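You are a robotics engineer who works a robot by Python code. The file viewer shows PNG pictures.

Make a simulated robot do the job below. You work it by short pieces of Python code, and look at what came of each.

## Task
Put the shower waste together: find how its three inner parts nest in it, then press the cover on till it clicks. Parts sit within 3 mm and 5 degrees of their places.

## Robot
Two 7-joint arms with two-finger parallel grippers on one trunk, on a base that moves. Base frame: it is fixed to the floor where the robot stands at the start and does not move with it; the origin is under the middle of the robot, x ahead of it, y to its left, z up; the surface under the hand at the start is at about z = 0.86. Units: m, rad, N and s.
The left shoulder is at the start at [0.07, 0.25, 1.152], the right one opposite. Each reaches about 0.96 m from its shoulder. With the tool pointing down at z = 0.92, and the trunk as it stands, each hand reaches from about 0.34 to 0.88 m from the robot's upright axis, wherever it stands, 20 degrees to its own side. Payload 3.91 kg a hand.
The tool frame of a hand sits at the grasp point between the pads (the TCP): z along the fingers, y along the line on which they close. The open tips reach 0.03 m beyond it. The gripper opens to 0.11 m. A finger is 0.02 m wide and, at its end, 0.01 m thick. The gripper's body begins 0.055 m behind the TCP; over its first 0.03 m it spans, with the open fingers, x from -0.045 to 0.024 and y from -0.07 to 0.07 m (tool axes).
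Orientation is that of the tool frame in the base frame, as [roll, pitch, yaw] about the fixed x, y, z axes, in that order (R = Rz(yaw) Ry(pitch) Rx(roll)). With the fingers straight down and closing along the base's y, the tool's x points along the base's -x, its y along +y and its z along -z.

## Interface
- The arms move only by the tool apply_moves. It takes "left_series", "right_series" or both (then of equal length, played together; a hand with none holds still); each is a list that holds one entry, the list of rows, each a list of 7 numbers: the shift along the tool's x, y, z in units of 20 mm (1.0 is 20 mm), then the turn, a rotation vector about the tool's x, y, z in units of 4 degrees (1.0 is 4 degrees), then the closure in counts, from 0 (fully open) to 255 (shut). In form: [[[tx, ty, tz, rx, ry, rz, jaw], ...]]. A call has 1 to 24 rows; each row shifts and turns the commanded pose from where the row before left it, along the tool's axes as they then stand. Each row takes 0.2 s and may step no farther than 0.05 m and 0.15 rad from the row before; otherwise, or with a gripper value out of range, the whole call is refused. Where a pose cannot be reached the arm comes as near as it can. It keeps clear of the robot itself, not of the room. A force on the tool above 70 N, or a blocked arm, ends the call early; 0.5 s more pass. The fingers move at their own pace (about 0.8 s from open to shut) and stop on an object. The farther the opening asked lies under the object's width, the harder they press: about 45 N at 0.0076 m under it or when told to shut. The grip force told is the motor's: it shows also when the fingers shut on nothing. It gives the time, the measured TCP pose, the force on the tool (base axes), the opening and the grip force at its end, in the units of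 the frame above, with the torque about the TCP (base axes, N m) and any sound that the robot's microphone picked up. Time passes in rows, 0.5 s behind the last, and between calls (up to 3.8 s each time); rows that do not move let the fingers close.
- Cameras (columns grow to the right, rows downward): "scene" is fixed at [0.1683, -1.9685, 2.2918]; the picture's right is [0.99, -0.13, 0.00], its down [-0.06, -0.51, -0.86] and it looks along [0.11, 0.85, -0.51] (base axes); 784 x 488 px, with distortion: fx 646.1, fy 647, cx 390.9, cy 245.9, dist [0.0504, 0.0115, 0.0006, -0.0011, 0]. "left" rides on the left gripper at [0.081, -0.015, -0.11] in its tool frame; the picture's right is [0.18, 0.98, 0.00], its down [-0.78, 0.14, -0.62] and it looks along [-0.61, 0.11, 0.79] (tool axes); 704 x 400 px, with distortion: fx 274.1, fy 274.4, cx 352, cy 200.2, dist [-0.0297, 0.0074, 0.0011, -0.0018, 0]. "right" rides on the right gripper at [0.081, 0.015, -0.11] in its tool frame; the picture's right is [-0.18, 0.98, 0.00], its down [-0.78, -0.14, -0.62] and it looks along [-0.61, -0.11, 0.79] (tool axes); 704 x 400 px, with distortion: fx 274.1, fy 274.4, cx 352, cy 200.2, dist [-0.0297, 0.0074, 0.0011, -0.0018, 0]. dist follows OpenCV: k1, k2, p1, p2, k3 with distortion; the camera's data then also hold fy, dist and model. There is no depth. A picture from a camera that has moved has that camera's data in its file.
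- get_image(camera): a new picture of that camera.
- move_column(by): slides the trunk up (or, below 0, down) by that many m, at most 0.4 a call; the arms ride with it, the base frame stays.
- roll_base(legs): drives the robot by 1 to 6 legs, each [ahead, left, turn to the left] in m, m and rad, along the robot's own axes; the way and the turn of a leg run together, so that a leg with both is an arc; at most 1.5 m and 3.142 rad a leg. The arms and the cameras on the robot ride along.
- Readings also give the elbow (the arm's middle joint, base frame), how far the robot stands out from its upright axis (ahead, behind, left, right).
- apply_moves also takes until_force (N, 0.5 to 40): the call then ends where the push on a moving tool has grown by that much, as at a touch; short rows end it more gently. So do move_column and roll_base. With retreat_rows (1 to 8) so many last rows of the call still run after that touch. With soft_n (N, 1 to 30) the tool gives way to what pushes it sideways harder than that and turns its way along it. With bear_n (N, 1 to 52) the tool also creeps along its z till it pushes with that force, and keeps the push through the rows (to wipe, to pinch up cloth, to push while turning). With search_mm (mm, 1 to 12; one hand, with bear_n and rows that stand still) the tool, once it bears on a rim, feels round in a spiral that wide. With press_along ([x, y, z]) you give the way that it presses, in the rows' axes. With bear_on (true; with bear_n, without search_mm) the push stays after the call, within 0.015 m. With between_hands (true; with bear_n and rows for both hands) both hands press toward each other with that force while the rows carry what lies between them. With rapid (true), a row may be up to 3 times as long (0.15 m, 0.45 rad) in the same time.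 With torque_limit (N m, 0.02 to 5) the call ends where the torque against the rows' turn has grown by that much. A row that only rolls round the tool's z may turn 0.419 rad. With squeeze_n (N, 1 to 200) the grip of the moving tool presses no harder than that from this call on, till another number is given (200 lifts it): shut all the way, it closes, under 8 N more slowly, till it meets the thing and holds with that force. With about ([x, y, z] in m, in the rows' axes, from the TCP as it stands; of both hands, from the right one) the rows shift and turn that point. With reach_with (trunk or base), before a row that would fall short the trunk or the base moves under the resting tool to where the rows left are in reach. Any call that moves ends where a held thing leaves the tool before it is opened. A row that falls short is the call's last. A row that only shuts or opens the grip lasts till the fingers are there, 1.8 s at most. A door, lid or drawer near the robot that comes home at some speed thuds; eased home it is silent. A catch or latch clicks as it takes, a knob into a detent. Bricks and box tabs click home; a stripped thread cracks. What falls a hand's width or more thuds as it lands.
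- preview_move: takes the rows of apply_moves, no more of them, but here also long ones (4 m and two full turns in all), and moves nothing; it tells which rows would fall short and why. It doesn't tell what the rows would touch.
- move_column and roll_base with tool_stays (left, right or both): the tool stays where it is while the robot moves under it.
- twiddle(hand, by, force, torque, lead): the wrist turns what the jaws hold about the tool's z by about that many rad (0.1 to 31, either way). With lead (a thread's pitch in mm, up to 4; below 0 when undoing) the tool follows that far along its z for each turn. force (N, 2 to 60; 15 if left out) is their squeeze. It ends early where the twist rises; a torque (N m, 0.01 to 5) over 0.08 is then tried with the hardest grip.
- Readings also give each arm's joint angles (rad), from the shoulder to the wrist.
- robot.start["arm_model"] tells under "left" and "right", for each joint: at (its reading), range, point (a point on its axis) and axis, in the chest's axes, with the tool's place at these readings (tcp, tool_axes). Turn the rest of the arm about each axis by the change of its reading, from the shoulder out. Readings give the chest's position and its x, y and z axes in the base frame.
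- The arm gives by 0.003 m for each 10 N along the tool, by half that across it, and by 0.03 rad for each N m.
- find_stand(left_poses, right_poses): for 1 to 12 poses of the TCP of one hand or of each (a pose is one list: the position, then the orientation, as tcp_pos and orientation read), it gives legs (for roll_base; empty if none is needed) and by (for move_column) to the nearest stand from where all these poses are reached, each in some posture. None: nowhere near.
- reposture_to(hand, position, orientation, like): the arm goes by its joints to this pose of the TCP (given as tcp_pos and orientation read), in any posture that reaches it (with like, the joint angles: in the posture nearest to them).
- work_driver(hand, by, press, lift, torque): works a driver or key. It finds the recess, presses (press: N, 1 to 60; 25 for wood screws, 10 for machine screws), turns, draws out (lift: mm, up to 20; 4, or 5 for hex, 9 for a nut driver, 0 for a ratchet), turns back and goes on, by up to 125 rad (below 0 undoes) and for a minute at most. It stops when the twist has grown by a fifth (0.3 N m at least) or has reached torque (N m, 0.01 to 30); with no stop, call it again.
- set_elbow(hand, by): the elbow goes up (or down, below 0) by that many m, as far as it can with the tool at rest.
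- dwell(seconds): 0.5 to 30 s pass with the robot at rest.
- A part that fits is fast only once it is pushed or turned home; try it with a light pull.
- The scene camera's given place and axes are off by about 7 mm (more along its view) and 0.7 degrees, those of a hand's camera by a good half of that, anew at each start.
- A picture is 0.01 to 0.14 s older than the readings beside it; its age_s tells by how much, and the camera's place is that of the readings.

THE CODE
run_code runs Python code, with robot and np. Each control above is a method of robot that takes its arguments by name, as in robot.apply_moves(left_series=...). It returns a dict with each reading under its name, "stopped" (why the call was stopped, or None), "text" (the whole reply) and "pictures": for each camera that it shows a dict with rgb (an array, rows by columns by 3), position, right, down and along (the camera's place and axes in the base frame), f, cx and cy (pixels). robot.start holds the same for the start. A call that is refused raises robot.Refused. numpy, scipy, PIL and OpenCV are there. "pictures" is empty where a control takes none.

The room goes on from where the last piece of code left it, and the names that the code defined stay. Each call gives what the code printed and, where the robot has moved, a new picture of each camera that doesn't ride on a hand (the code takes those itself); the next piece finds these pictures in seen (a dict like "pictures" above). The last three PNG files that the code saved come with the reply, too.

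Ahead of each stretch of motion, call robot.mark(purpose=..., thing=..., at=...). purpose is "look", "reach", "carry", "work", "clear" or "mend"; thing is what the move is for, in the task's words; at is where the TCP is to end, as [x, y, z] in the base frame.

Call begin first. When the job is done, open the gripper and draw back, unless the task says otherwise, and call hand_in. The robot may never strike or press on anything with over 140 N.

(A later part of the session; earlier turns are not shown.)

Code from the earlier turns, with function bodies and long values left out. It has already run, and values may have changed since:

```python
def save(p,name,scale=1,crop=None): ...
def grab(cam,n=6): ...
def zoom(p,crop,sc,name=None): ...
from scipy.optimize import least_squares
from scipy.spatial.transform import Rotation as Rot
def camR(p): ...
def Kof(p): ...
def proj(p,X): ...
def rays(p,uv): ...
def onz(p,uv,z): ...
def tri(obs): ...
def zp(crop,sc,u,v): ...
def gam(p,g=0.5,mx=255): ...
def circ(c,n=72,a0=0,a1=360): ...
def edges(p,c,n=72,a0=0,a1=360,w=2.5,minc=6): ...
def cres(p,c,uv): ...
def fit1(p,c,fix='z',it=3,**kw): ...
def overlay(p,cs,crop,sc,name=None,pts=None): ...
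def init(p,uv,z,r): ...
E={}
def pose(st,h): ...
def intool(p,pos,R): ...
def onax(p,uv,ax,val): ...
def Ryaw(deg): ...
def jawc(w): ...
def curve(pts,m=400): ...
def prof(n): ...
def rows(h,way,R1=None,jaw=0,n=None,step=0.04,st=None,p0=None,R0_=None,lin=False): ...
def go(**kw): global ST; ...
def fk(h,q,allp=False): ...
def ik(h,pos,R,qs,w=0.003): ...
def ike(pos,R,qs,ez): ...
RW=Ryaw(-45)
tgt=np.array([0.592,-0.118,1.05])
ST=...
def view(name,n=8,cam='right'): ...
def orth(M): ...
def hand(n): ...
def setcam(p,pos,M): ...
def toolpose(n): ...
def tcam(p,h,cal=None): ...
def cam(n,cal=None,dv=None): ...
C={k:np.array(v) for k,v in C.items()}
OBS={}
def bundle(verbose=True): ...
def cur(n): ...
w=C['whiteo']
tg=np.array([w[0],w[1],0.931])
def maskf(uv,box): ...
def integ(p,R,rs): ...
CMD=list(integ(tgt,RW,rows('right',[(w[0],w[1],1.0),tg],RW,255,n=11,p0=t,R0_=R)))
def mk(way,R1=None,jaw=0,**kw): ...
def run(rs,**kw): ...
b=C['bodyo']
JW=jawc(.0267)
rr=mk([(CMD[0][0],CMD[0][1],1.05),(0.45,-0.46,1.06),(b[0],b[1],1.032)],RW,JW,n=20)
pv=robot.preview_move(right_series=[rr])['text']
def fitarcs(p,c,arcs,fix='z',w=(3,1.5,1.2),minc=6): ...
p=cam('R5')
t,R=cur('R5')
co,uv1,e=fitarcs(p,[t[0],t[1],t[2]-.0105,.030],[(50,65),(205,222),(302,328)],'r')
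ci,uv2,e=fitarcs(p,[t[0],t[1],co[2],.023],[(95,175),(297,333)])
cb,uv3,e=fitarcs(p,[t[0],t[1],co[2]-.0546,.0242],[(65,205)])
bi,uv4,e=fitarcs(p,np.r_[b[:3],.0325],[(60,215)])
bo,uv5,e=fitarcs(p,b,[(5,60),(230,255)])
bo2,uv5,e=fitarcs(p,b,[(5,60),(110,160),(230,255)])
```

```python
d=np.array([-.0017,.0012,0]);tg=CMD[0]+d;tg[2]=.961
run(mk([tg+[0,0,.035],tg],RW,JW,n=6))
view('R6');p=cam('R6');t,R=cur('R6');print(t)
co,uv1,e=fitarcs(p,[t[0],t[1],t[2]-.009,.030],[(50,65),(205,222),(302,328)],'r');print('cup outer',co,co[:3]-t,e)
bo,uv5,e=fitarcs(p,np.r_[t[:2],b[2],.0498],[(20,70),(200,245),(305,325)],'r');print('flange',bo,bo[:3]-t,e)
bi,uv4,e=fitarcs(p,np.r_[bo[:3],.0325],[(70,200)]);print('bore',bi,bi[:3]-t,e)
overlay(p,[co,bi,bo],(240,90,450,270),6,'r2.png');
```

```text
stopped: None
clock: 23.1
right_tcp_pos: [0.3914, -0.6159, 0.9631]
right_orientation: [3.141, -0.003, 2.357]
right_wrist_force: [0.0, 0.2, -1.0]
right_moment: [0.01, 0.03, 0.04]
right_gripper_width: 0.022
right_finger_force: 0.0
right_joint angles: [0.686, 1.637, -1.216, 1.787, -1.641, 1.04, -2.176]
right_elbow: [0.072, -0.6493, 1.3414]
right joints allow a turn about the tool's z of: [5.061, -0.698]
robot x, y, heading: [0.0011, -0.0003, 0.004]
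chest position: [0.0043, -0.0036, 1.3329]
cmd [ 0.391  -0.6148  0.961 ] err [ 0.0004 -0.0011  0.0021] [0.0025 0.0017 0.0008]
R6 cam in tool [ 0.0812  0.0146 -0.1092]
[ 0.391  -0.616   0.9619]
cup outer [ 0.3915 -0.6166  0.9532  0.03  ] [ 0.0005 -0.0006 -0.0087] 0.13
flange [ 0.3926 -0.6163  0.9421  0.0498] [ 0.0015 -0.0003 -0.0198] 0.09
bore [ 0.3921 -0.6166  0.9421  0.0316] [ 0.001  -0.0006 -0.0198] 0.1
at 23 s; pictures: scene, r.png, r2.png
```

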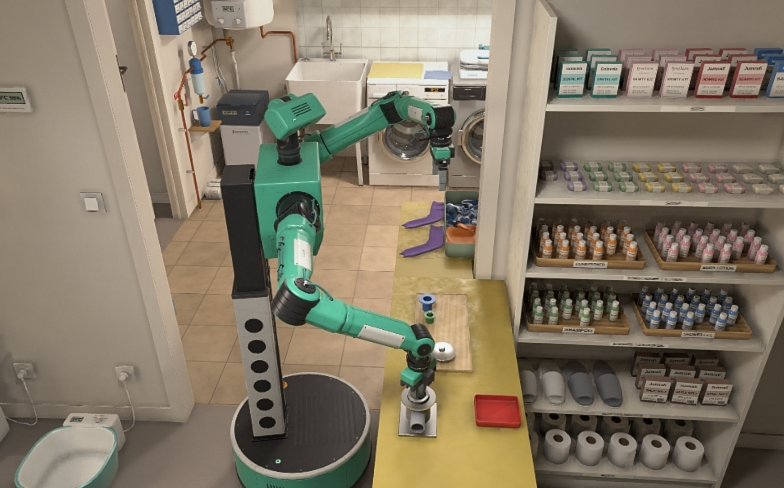

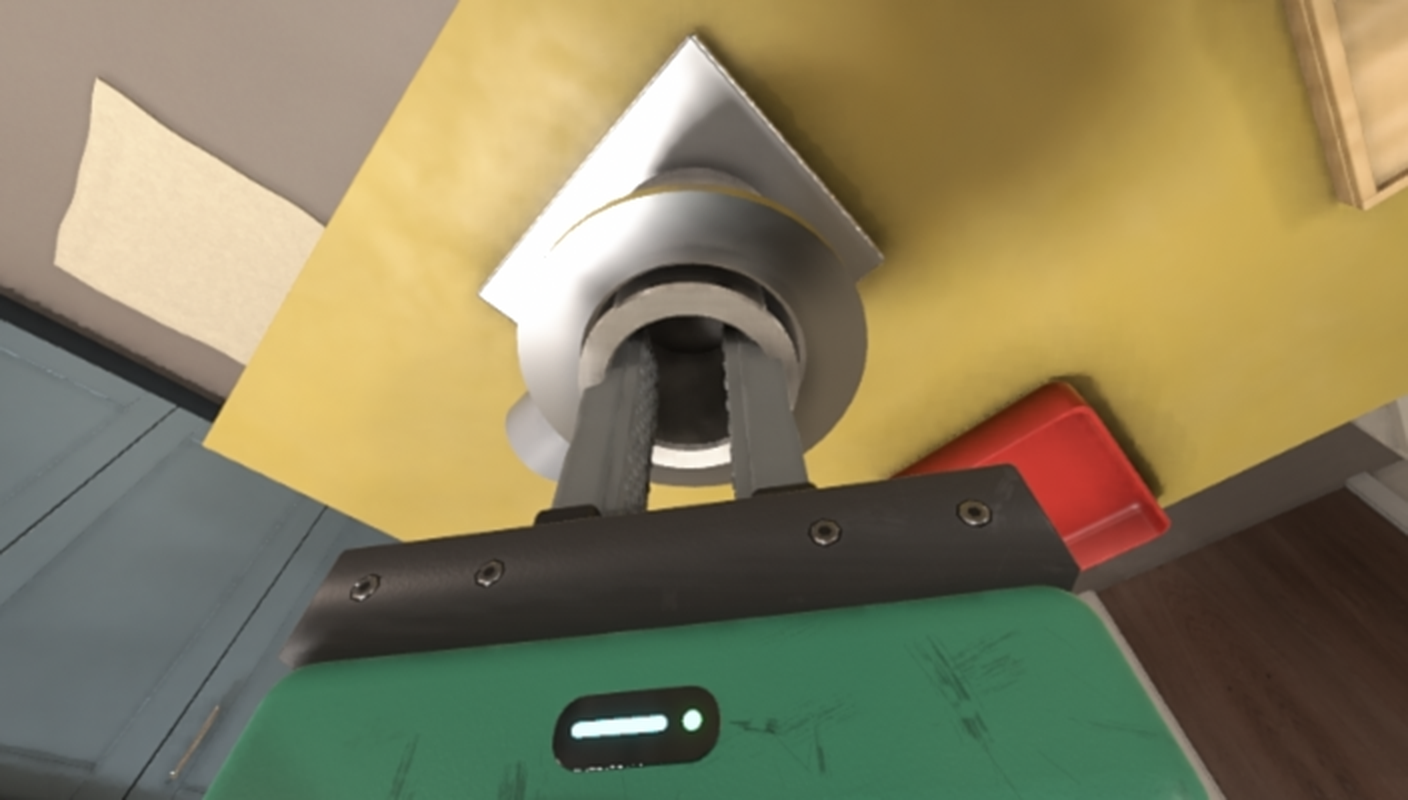

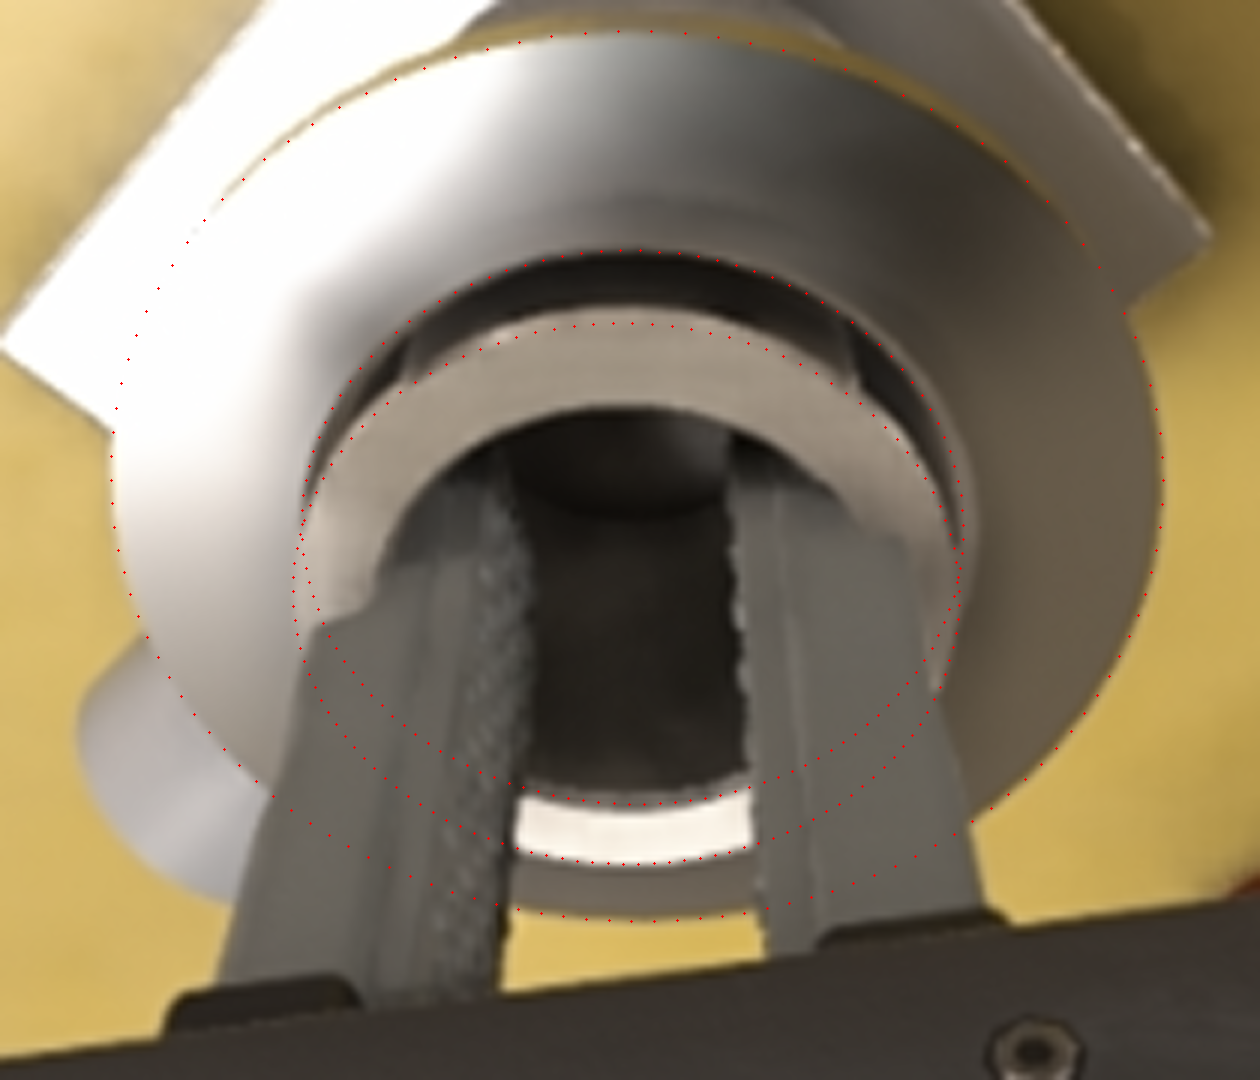

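```python
tg=CMD[0]+[.0008,.0002,0];tg[2]=.929
run(mk([tg+[0,0,.028],tg],RW,JW,n=8,lin=True),until_force=4)
view('R7');p=cam('R7');t,R=cur('R7');print(t)
zoom(R7,(220,100,470,280),6,'r2.png');
```

```text
stopped: stopped in row 8 (right hand): the force on the tool changed by as much as was asked; the commanded pose now lies on the row's line, as far along as the tool got
clock: 25.1
right_tcp_pos: [0.3913, -0.6138, 0.9392]
right_orientation: [3.139, -0.001, 2.357]
right_wrist_force: [0.5, 0.1, 0.8]
right_moment: [-0.02, 0.0, -0.01]
right_gripper_width: 0.022
right_finger_force: 0.1
right_joint angles: [0.66, 1.602, -1.232, 1.759, -1.665, 1.0, -2.168]
right_elbow: [0.0802, -0.6483, 1.3324]
right joints allow a turn about the tool's z of: [5.061, -0.698]
robot x, y, heading: [0.0011, -0.0003, 0.004]
chest position: [0.0042, -0.0035, 1.3329]
stopped in row 8 (right hand): the force on the tool changed by as much as was asked; the commanded pose now lies on the row's line, as far along as the tool got
cmd [ 0.3918 -0.6146  0.929 ] err [-0.0005  0.0008  0.0102] [ 0.0025 -0.0011  0.0008]
R7 cam in tool [ 0.0791  0.0151 -0.1094]
[ 0.3926 -0.6153  0.9382]
at 25 s; pictures: scene, r.png, r2.png
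```

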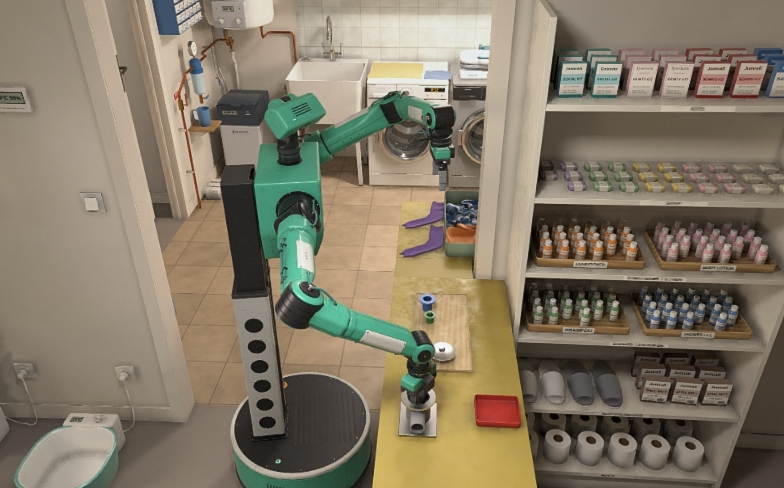

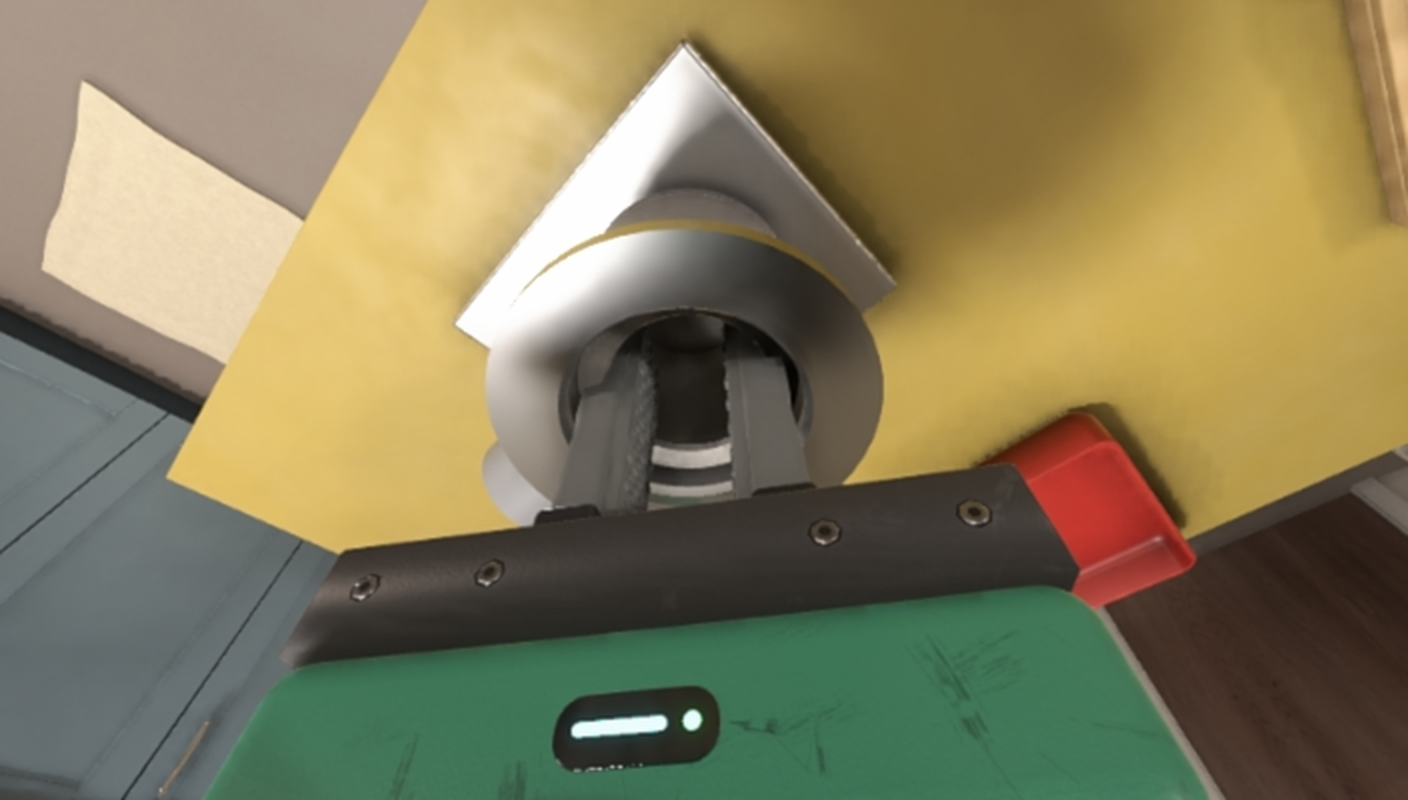

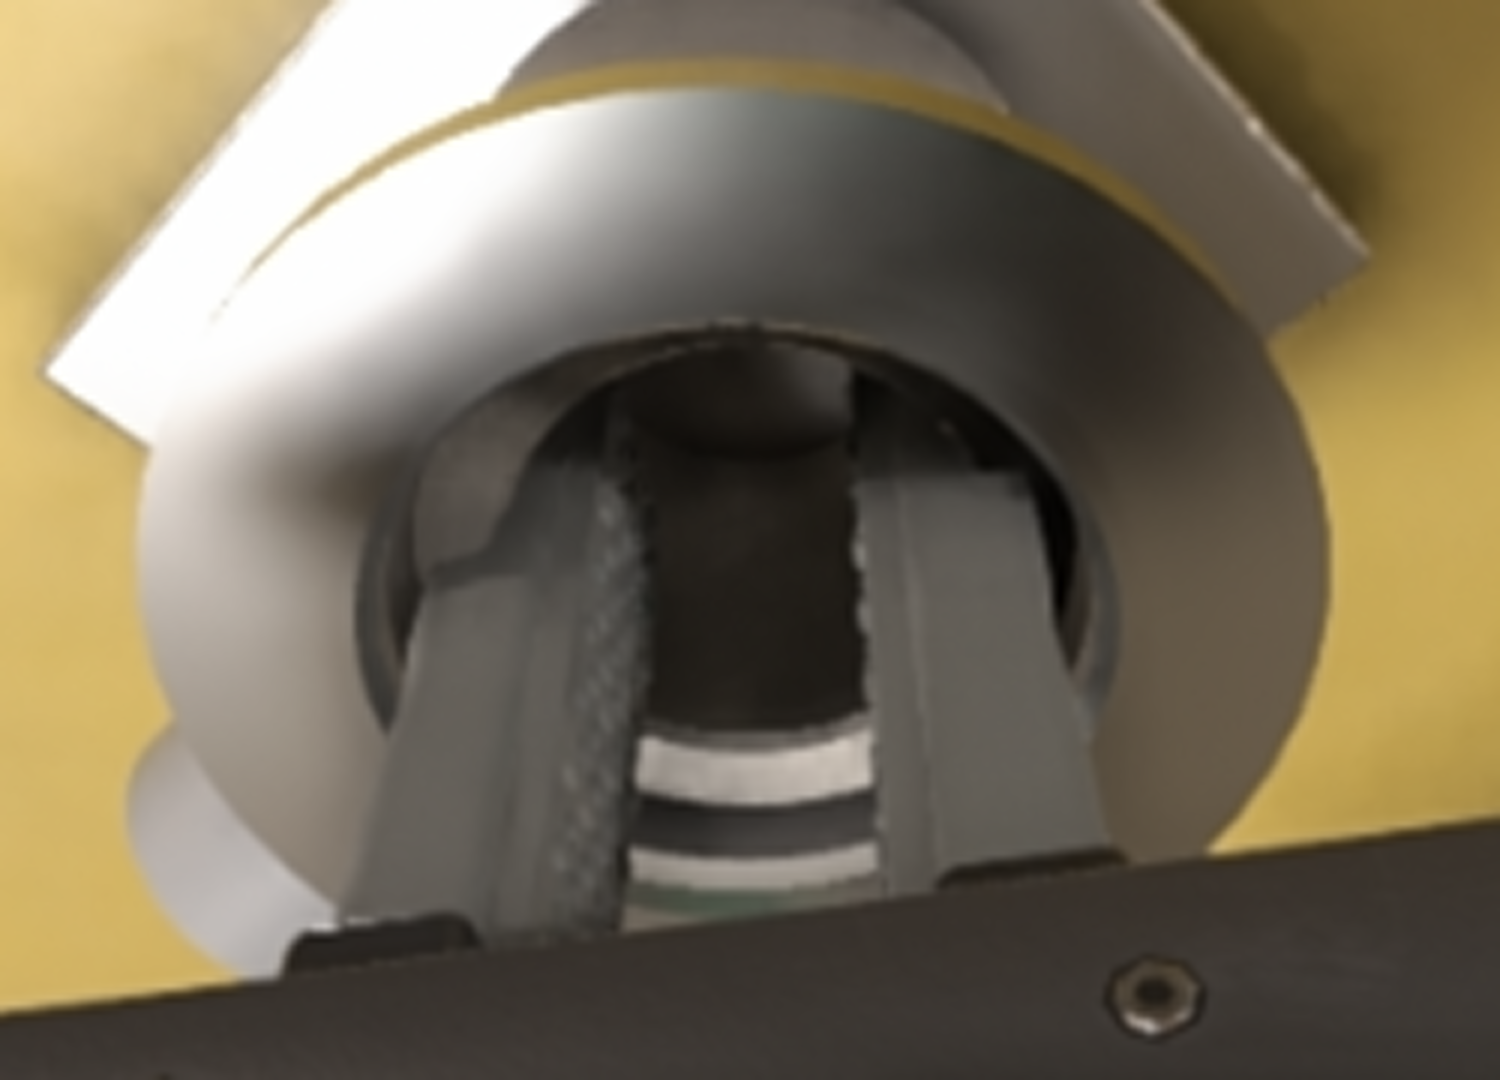

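```python
bo,uv5,e=fitarcs(p,np.r_[t[:2],b[2],.0498],[(10,70),(200,255)],'r');print('flange',bo,bo[:3]-t,e)
BODYCMD=CMD[0][:2]+(bo[:2]-t[:2])-[.0005,-.0006];print(BODYCMD)
CMD[0][2]=.9385
bl=C['blueo'];tg=np.array([bl[0],bl[1],.954])
rr=mk([(CMD[0][0],CMD[0][1],1.04),(0.45,-0.36,1.03),(bl[0],bl[1],1.02),tg],RW,255,n=20)
pv=robot.preview_move(right_series=[rr+rows('right',[tg-[0,0,.03]],RW,255,n=2,p0=tg,R0_=RW)])['text'];print(pv)
print(np.array([integ(*CMD,rr[:i+1])[0] for i in range(len(rr))]))
```

```text
flange [ 0.3931 -0.617   0.9417  0.0498] [ 0.0004 -0.0017  0.0036] 0.1
[ 0.3917 -0.6157]
every row is in reach
[[ 0.3918 -0.6145  0.9436]
 [ 0.3921 -0.6132  0.9584]
 [ 0.3934 -0.6072  0.9811]
 [ 0.3972 -0.5906  1.0066]
 [ 0.404  -0.5611  1.0253]
 [ 0.4124 -0.5246  1.0339]
 [ 0.421  -0.4868  1.035 ]
 [ 0.4296 -0.4489  1.0335]
 [ 0.4381 -0.411   1.032 ]
 [ 0.4465 -0.3731  1.0305]
 [ 0.4547 -0.3352  1.029 ]
 [ 0.4629 -0.2972  1.0275]
 [ 0.471  -0.2593  1.026 ]
 [ 0.4789 -0.2213  1.0243]
 [ 0.4867 -0.1839  1.0196]
 [ 0.4937 -0.1502  1.0096]
 [ 0.499  -0.1249  0.9932]
 [ 0.5016 -0.1123  0.9736]
 [ 0.5022 -0.1093  0.9591]
 [ 0.5023 -0.1091  0.954 ]]
at 25 s; pictures: scene
```

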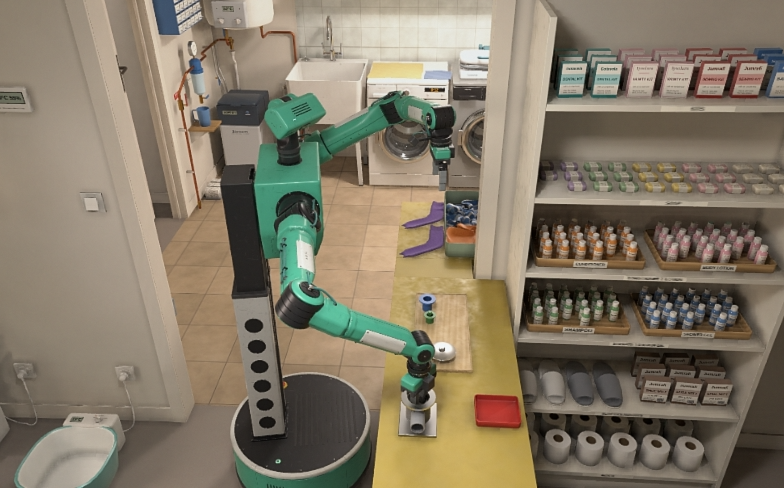

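```python
robot.mark(purpose='clear',thing='white cup (first inner part)',at=CMD[0].tolist())
run([[0,0,0,0,0,0,255]])
if ST['right_gripper_width']<0.012:
    robot.mark(purpose='reach',thing='blue tube (second inner part)',at=[float(bl[0]),float(bl[1]),0.925])
    run(mk([(CMD[0][0],CMD[0][1],.97),(CMD[0][0],CMD[0][1],1.03),(0.45,-0.36,1.02),(bl[0],bl[1],1.015),tg],RW,255,n=20))
view('R8');p=cam('R8');t,R=cur('R8');print(t)
co,uv1,e=fitarcs(p,np.r_[bl[:3],.030],[(0,70),(200,270)],'r',w=(5,3,1.5,1.2));print('outer',co,co[:3]-t,e)
ci,uv2,e=fitarcs(p,np.r_[co[:3],.0159],[(50,220)]);print('inner',ci,ci[:3]-t,e)
overlay(p,[co,ci],(270,80,420,210),8,'r2.png');
```

```text
stopped: None
clock: 25.9
right_tcp_pos: [0.3914, -0.6134, 0.9387]
right_orientation: [3.139, -0.003, 2.357]
right_wrist_force: [0.4, -0.3, 0.0]
right_mean force: [0.15, -0.1, 0.35]
right_moment: [0.02, 0.0, 0.02]
right_gripper_width: 0.0
right_finger_force: 34.2
right_joint angles: [0.66, 1.6, -1.232, 1.759, -1.665, 1.002, -2.168]
right_elbow: [0.0802, -0.6483, 1.3324]
right joints allow a turn about the tool's z of: [5.061, -0.698]
robot x, y, heading: [0.0011, -0.0003, 0.004]
chest position: [0.0042, -0.0035, 1.3329]
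cmd [ 0.3918 -0.6146  0.9385] err [-0.0004  0.0012  0.0002] [0.004  0.0003 0.0008]
stopped: None
clock: 30.9
right_tcp_pos: [0.5026, -0.1094, 0.9529]
right_orientation: [3.139, -0.003, 2.357]
right_wrist_force: [-0.1, 0.9, -0.6]
right_moment: [-0.01, 0.0, 0.0]
right_gripper_width: 0.0
right_finger_force: 34.6
right_joint angles: [0.908, 0.562, -1.26, 1.876, -2.121, 1.658, -1.157]
right_elbow: [0.3498, -0.4473, 1.1213]
right joints allow a turn about the tool's z of: [4.363, -1.92]
robot x, y, heading: [0.0011, -0.0003, 0.004]
chest position: [0.0061, -0.0017, 1.332]
cmd [ 0.5023 -0.1091  0.954 ] err [ 0.0003 -0.0003 -0.0011] [0.004  0.0003 0.0008]
R8 cam in tool [ 0.0799  0.0148 -0.1112]
[ 0.5029 -0.1107  0.9537]
outer [ 0.5021 -0.109   0.9146  0.03  ] [-0.0008  0.0016 -0.0391] 0.09
inner [ 0.5027 -0.1095  0.9146  0.0162] [-0.0002  0.0012 -0.0391] 0.19
at 31 s; pictures: scene, r.png, r2.png
```

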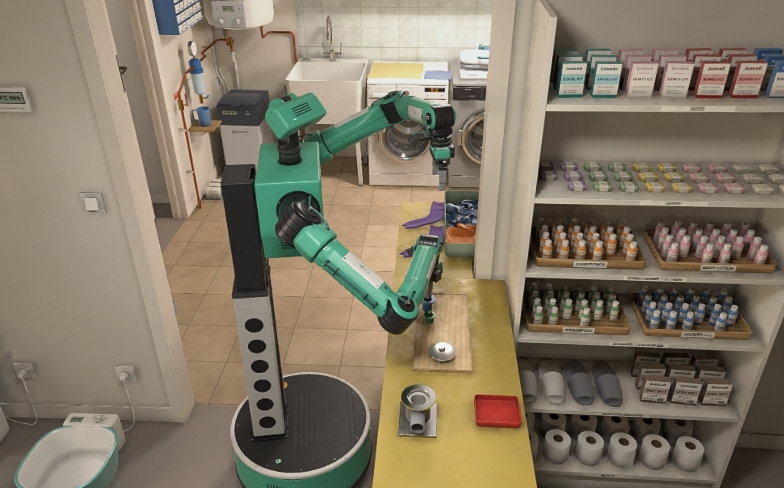

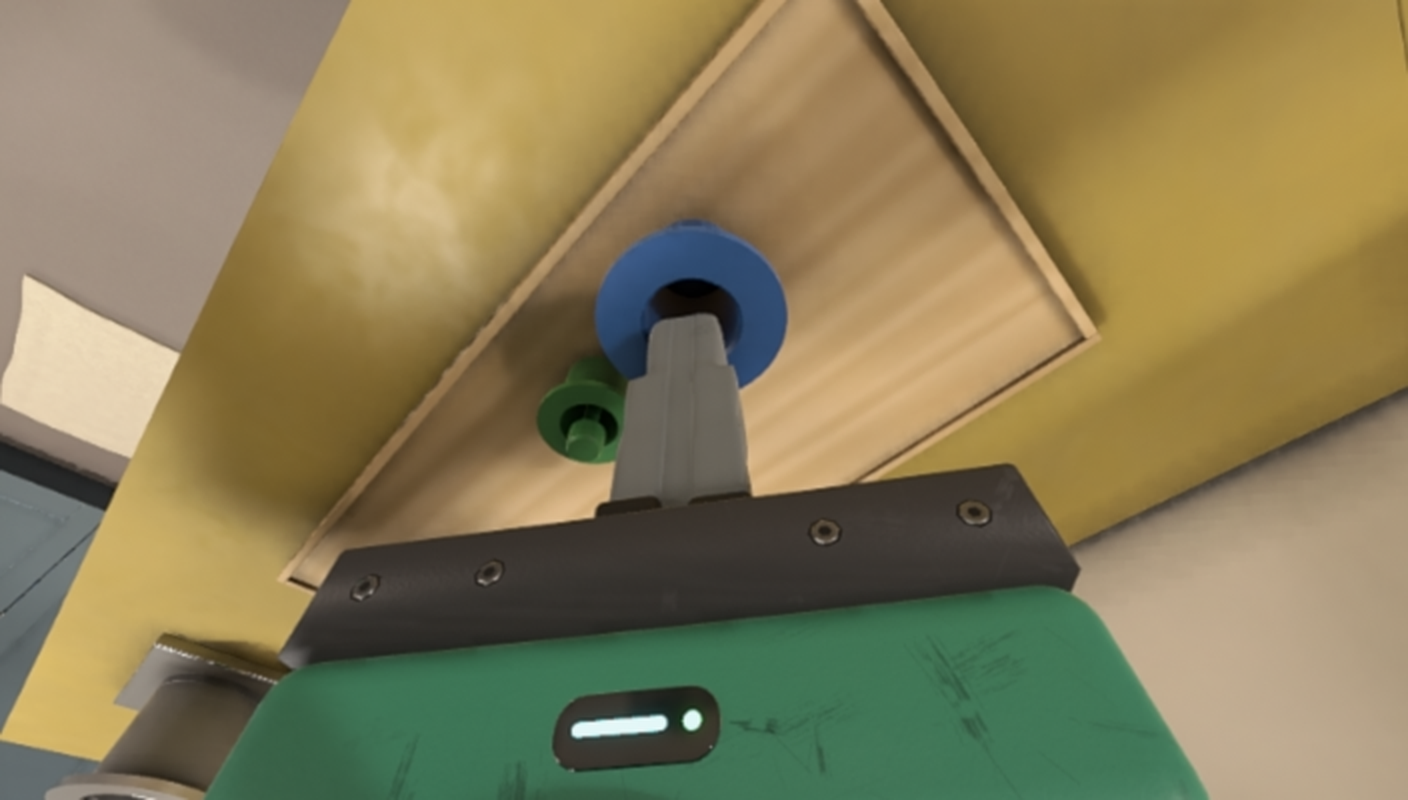

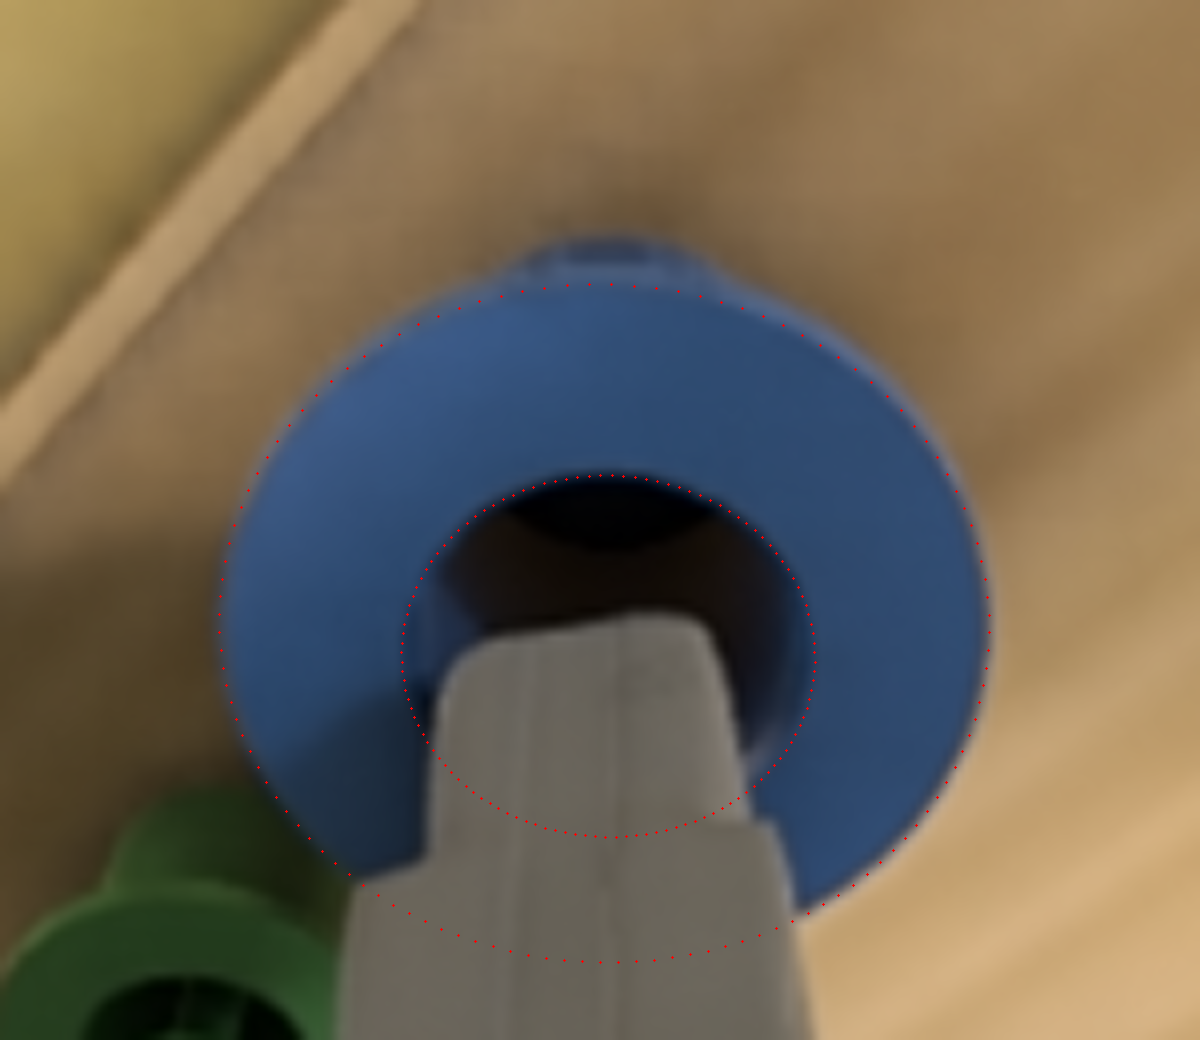

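```python
tg=CMD[0]+[-.001,.0019,-.028]
run(mk([tg+[0,0,.026],tg+[0,0,.02],tg],RW,255,n=7,lin=True),until_force=4)
view('R9');p=cam('R9');t,R=cur('R9');print(t)
co,uv1,e=fitarcs(p,np.r_[t[:2],bl[2],.030],[(15,70),(200,255)],'r',w=(5,3,1.5,1.2));print('outer',co,co[:3]-t,e)
overlay(p,[co],(270,110,420,240),8,'r2.png');
if not ST['stopped'] and np.linalg.norm(co[:2]-t[:2])<.003:
    JB=jawc(.0092)
    run([[0,0,0,0,0,0,JB]]*2)
    view('R10');p=cam('R10');t,R=cur('R10')
    co,uv1,e=fitarcs(p,np.r_[t[:2],bl[2],.030],[(15,70),(200,255)],'r',w=(5,3,1.5,1.2));print('outer',co,co[:3]-t,e)
    overlay(p,[co],(270,110,420,240),8,'c.png');
```

```text
stopped: None
clock: 32.7
right_tcp_pos: [0.501, -0.106, 0.9255]
right_orientation: [3.141, -0.003, 2.357]
right_wrist_force: [0.1, 0.1, -0.1]
right_moment: [-0.03, 0.0, 0.01]
right_gripper_width: 0.0
right_finger_force: 34.9
right_joint angles: [0.88, 0.552, -1.286, 1.838, -2.159, 1.611, -1.169]
right_elbow: [0.3413, -0.4453, 1.1124]
right joints allow a turn about the tool's z of: [4.538, -1.92]
robot x, y, heading: [0.0011, -0.0003, 0.004]
chest position: [0.0061, -0.0017, 1.332]
cmd [ 0.5013 -0.1072  0.926 ] err [-0.0003  0.0012 -0.0005] [0.0025 0.0017 0.0008]
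R9 cam in tool [ 0.0797  0.0143 -0.109 ]
[ 0.5013 -0.1075  0.9239]
outer [ 0.5019 -0.1078  0.9124  0.03  ] [ 0.0006 -0.0003 -0.0115] 0.1
stopped: None
clock: 33.5
right_tcp_pos: [0.5016, -0.1066, 0.9252]
right_orientation: [3.141, -0.005, 2.357]
right_wrist_force: [-0.4, 0.0, 0.3]
right_mean force: [-0.26, -0.09, -0.06]
right_moment: [-0.01, -0.04, 0.02]
right_gripper_width: 0.0052
right_finger_force: 0.1
right_joint angles: [0.88, 0.553, -1.286, 1.838, -2.157, 1.609, -1.171]
right_elbow: [0.3419, -0.4442, 1.1155]
right joints allow a turn about the tool's z of: [4.538, -1.92]
robot x, y, heading: [0.0011, -0.0003, 0.004]
chest position: [0.0061, -0.0017, 1.332]
cmd [ 0.5013 -0.1072  0.926 ] err [ 0.0003  0.0006 -0.0008] [0.004  0.0031 0.0008]
R10 cam in tool [ 0.0804  0.0138 -0.1101]
outer [ 0.5011 -0.1087  0.9132  0.03  ] [ 0.0001 -0.0008 -0.0117] 0.1
at 34 s; pictures: scene, r2.png, r.png, c.png
```

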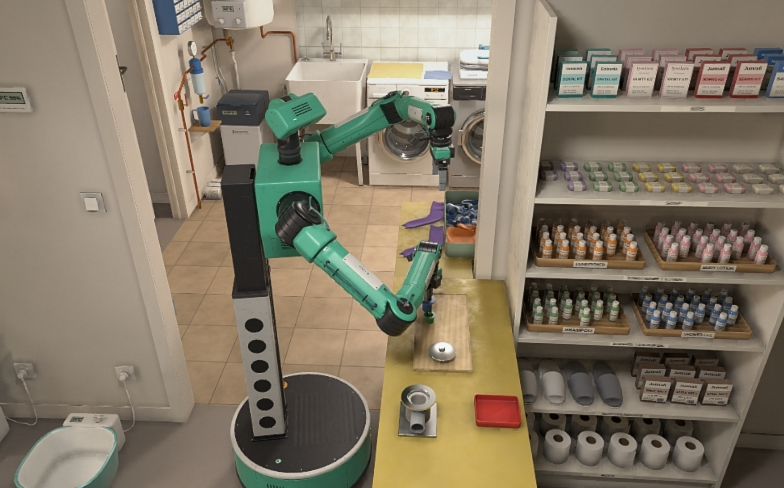

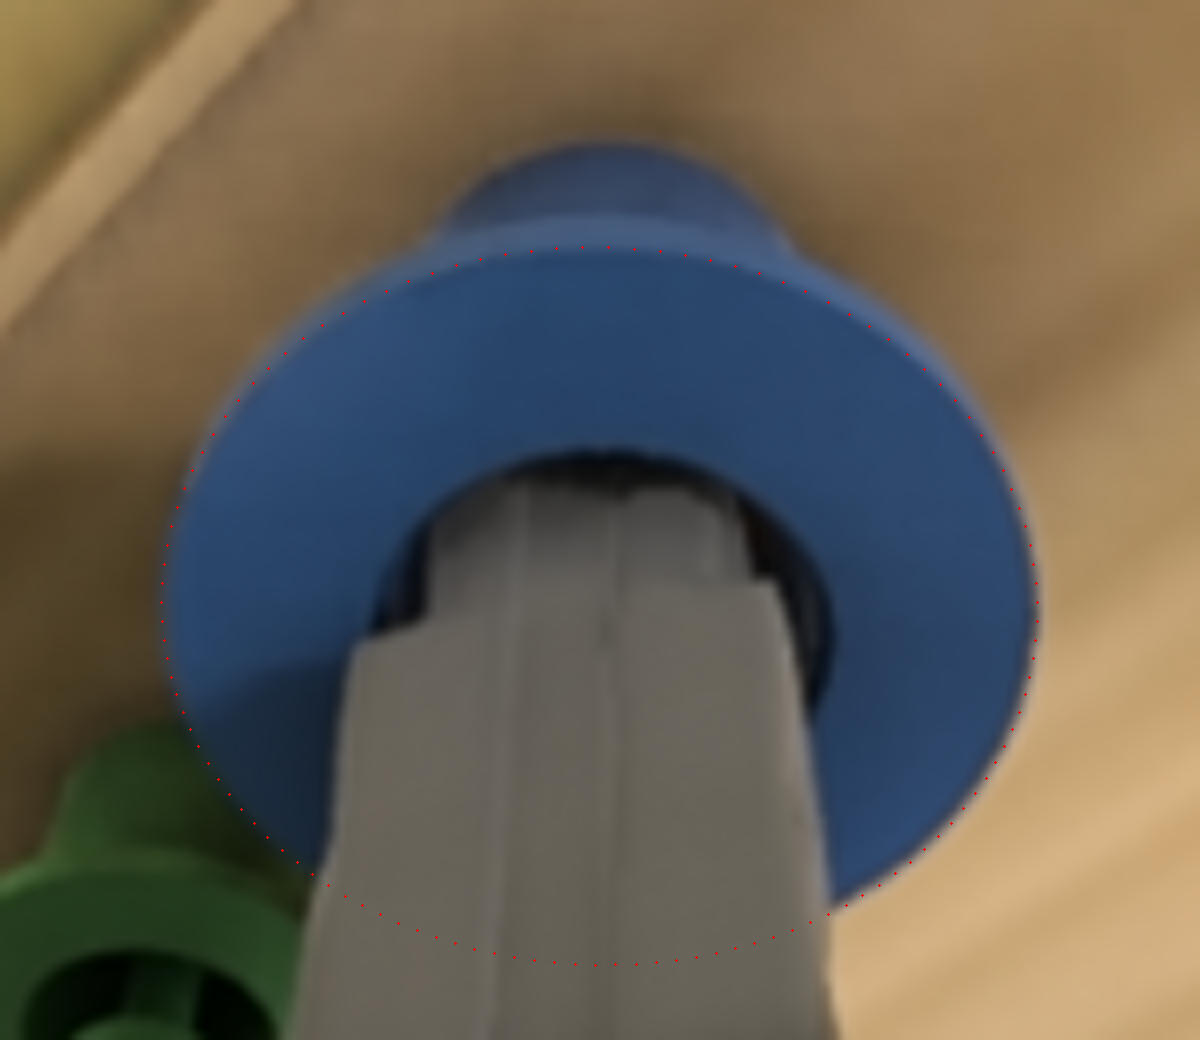

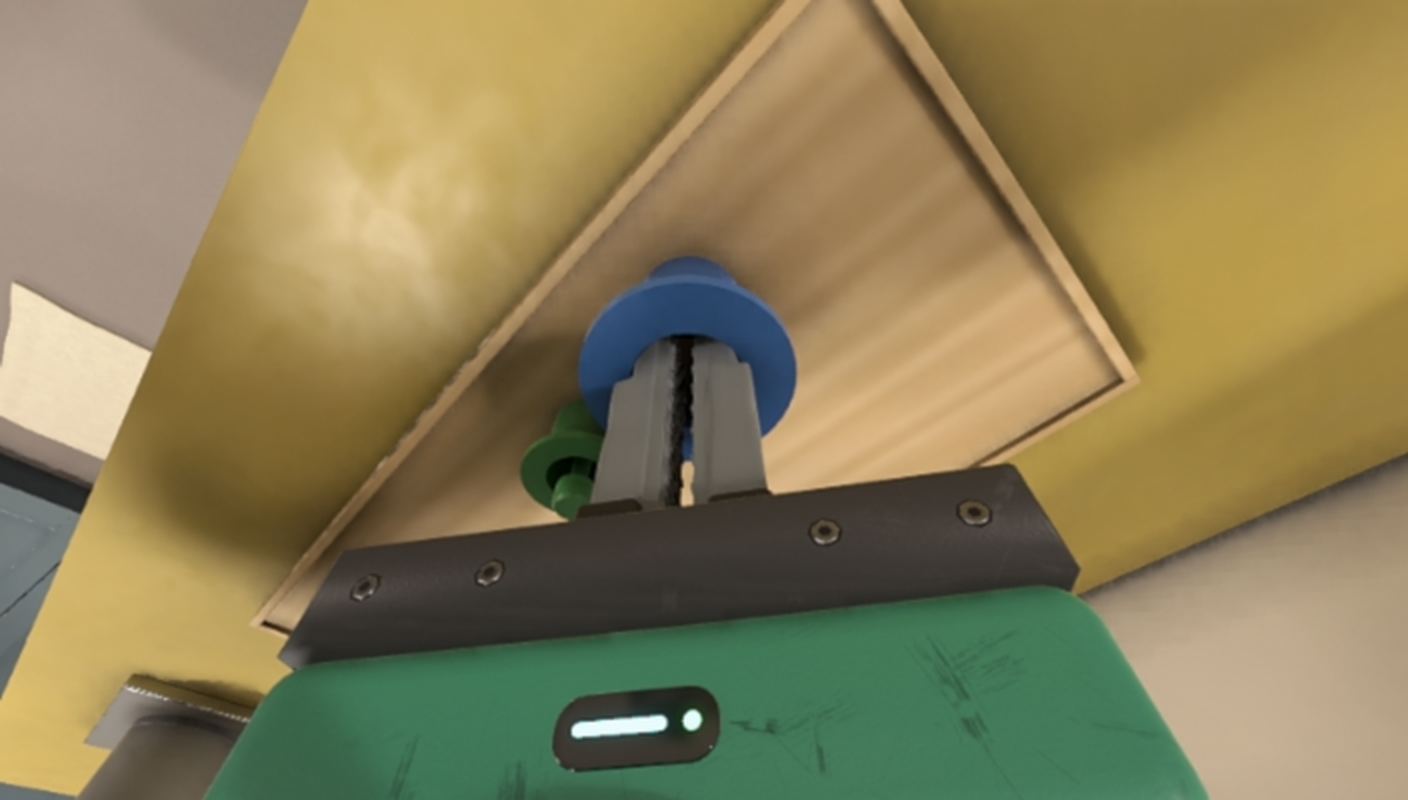

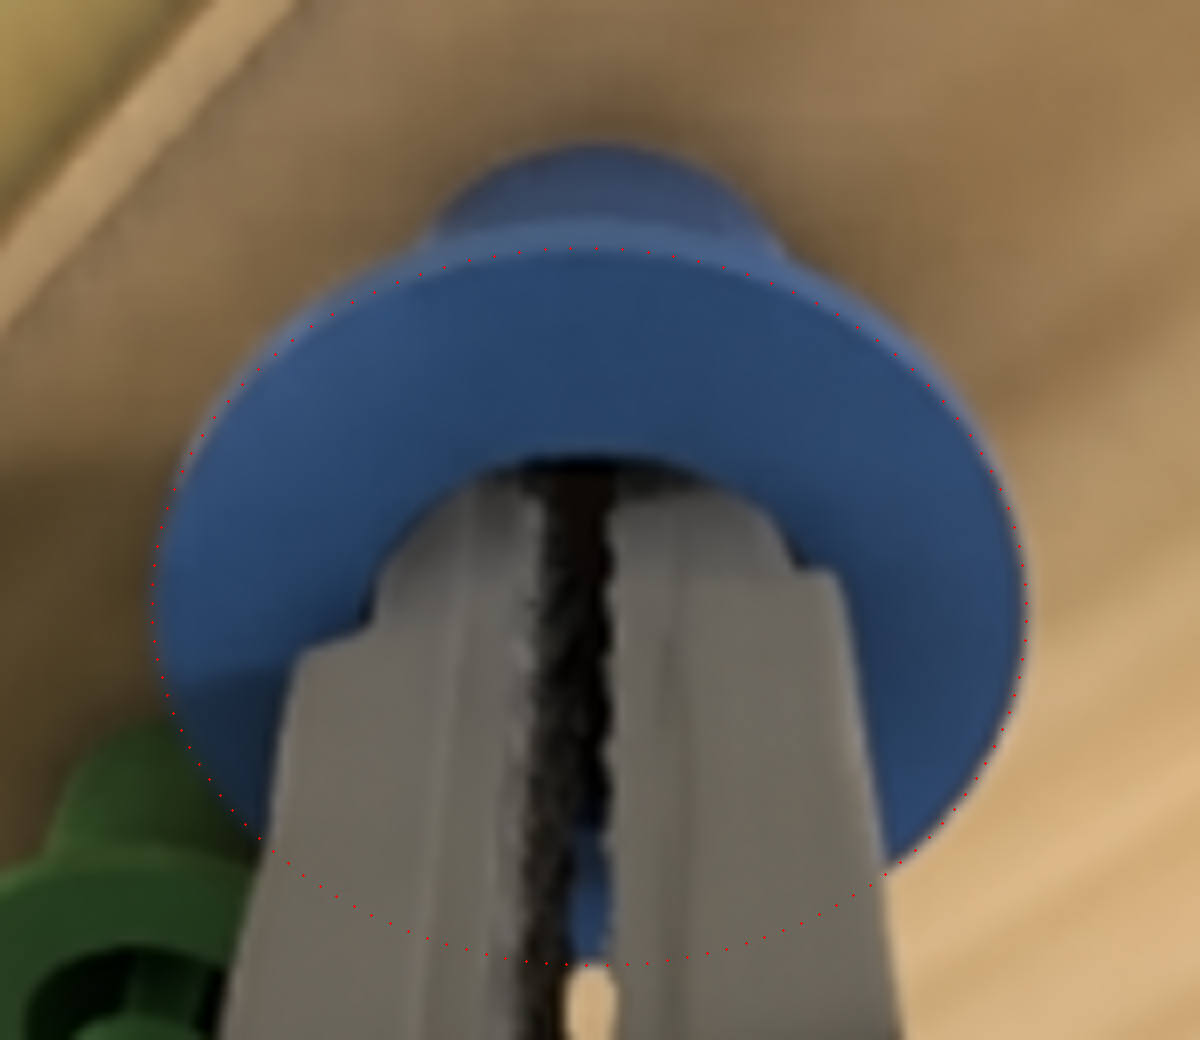

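```python
tg=np.r_[BODYCMD,1.015]
rr=mk([(CMD[0][0],CMD[0][1],.97),(CMD[0][0],CMD[0][1],1.04),(0.43,-0.49,1.05),tg],RW,JB,n=20)
pv=robot.preview_move(right_series=[rr])['text'];print(pv)
robot.mark(purpose='carry',thing='blue tube (second inner part)',at=[float(tg[0]),float(tg[1]),0.945])
if 'every row' in pv: run(rr)
view('R11');p=cam('R11');t,R=cur('R11');print(t)
co,uv1,e=fitarcs(p,np.r_[t[:2],t[2]-.0117,.030],[(15,70),(200,255)],'r');print('tube',co,co[:3]-t,e)
bi,uv4,e=fitarcs(p,np.r_[b[:2],.9425,.0325],[(60,215)]);print('bore',bi,bi[:3]-t,e)
bo,uv5,e=fitarcs(p,np.r_[b[:2],.9425,.0498],[(5,60),(230,255)]);print('flange',bo,bo[:3]-t,e)
overlay(p,[co,bi,bo],(260,55,430,235),6,'r2.png');
```

```text
every row is in reach
stopped: None
clock: 37.9
right_tcp_pos: [0.3902, -0.6168, 1.0134]
right_orientation: [3.139, -0.005, 2.357]
right_wrist_force: [-1.3, -0.3, 0.2]
right_moment: [0.01, 0.04, -0.05]
right_gripper_width: 0.0051
right_finger_force: 0.0
right_joint angles: [0.665, 1.705, -1.107, 1.838, -1.58, 1.121, -2.196]
right_elbow: [0.0534, -0.648, 1.3668]
right joints allow a turn about the tool's z of: [5.061, -0.698]
robot x, y, heading: [0.0011, -0.0003, 0.004]
chest position: [0.0048, -0.0031, 1.3325]
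cmd [ 0.3917 -0.6157  1.015 ] err [-0.0015 -0.0011 -0.0016] [0.0054 0.0017 0.0008]
R11 cam in tool [ 0.0796  0.0144 -0.1106]
[ 0.3906 -0.6183  1.0134]
tube [ 0.391  -0.6194  1.0012  0.03  ] [ 0.0005 -0.0011 -0.0122] 0.09
bore [ 0.3907 -0.6165  0.9425  0.031 ] [ 0.0001  0.0019 -0.0709] 0.21
flange [ 0.3915 -0.6164  0.9425  0.0498] [ 0.0009  0.0019 -0.0709] 0.01
at 38 s; pictures: scene, r.png, r2.png
```

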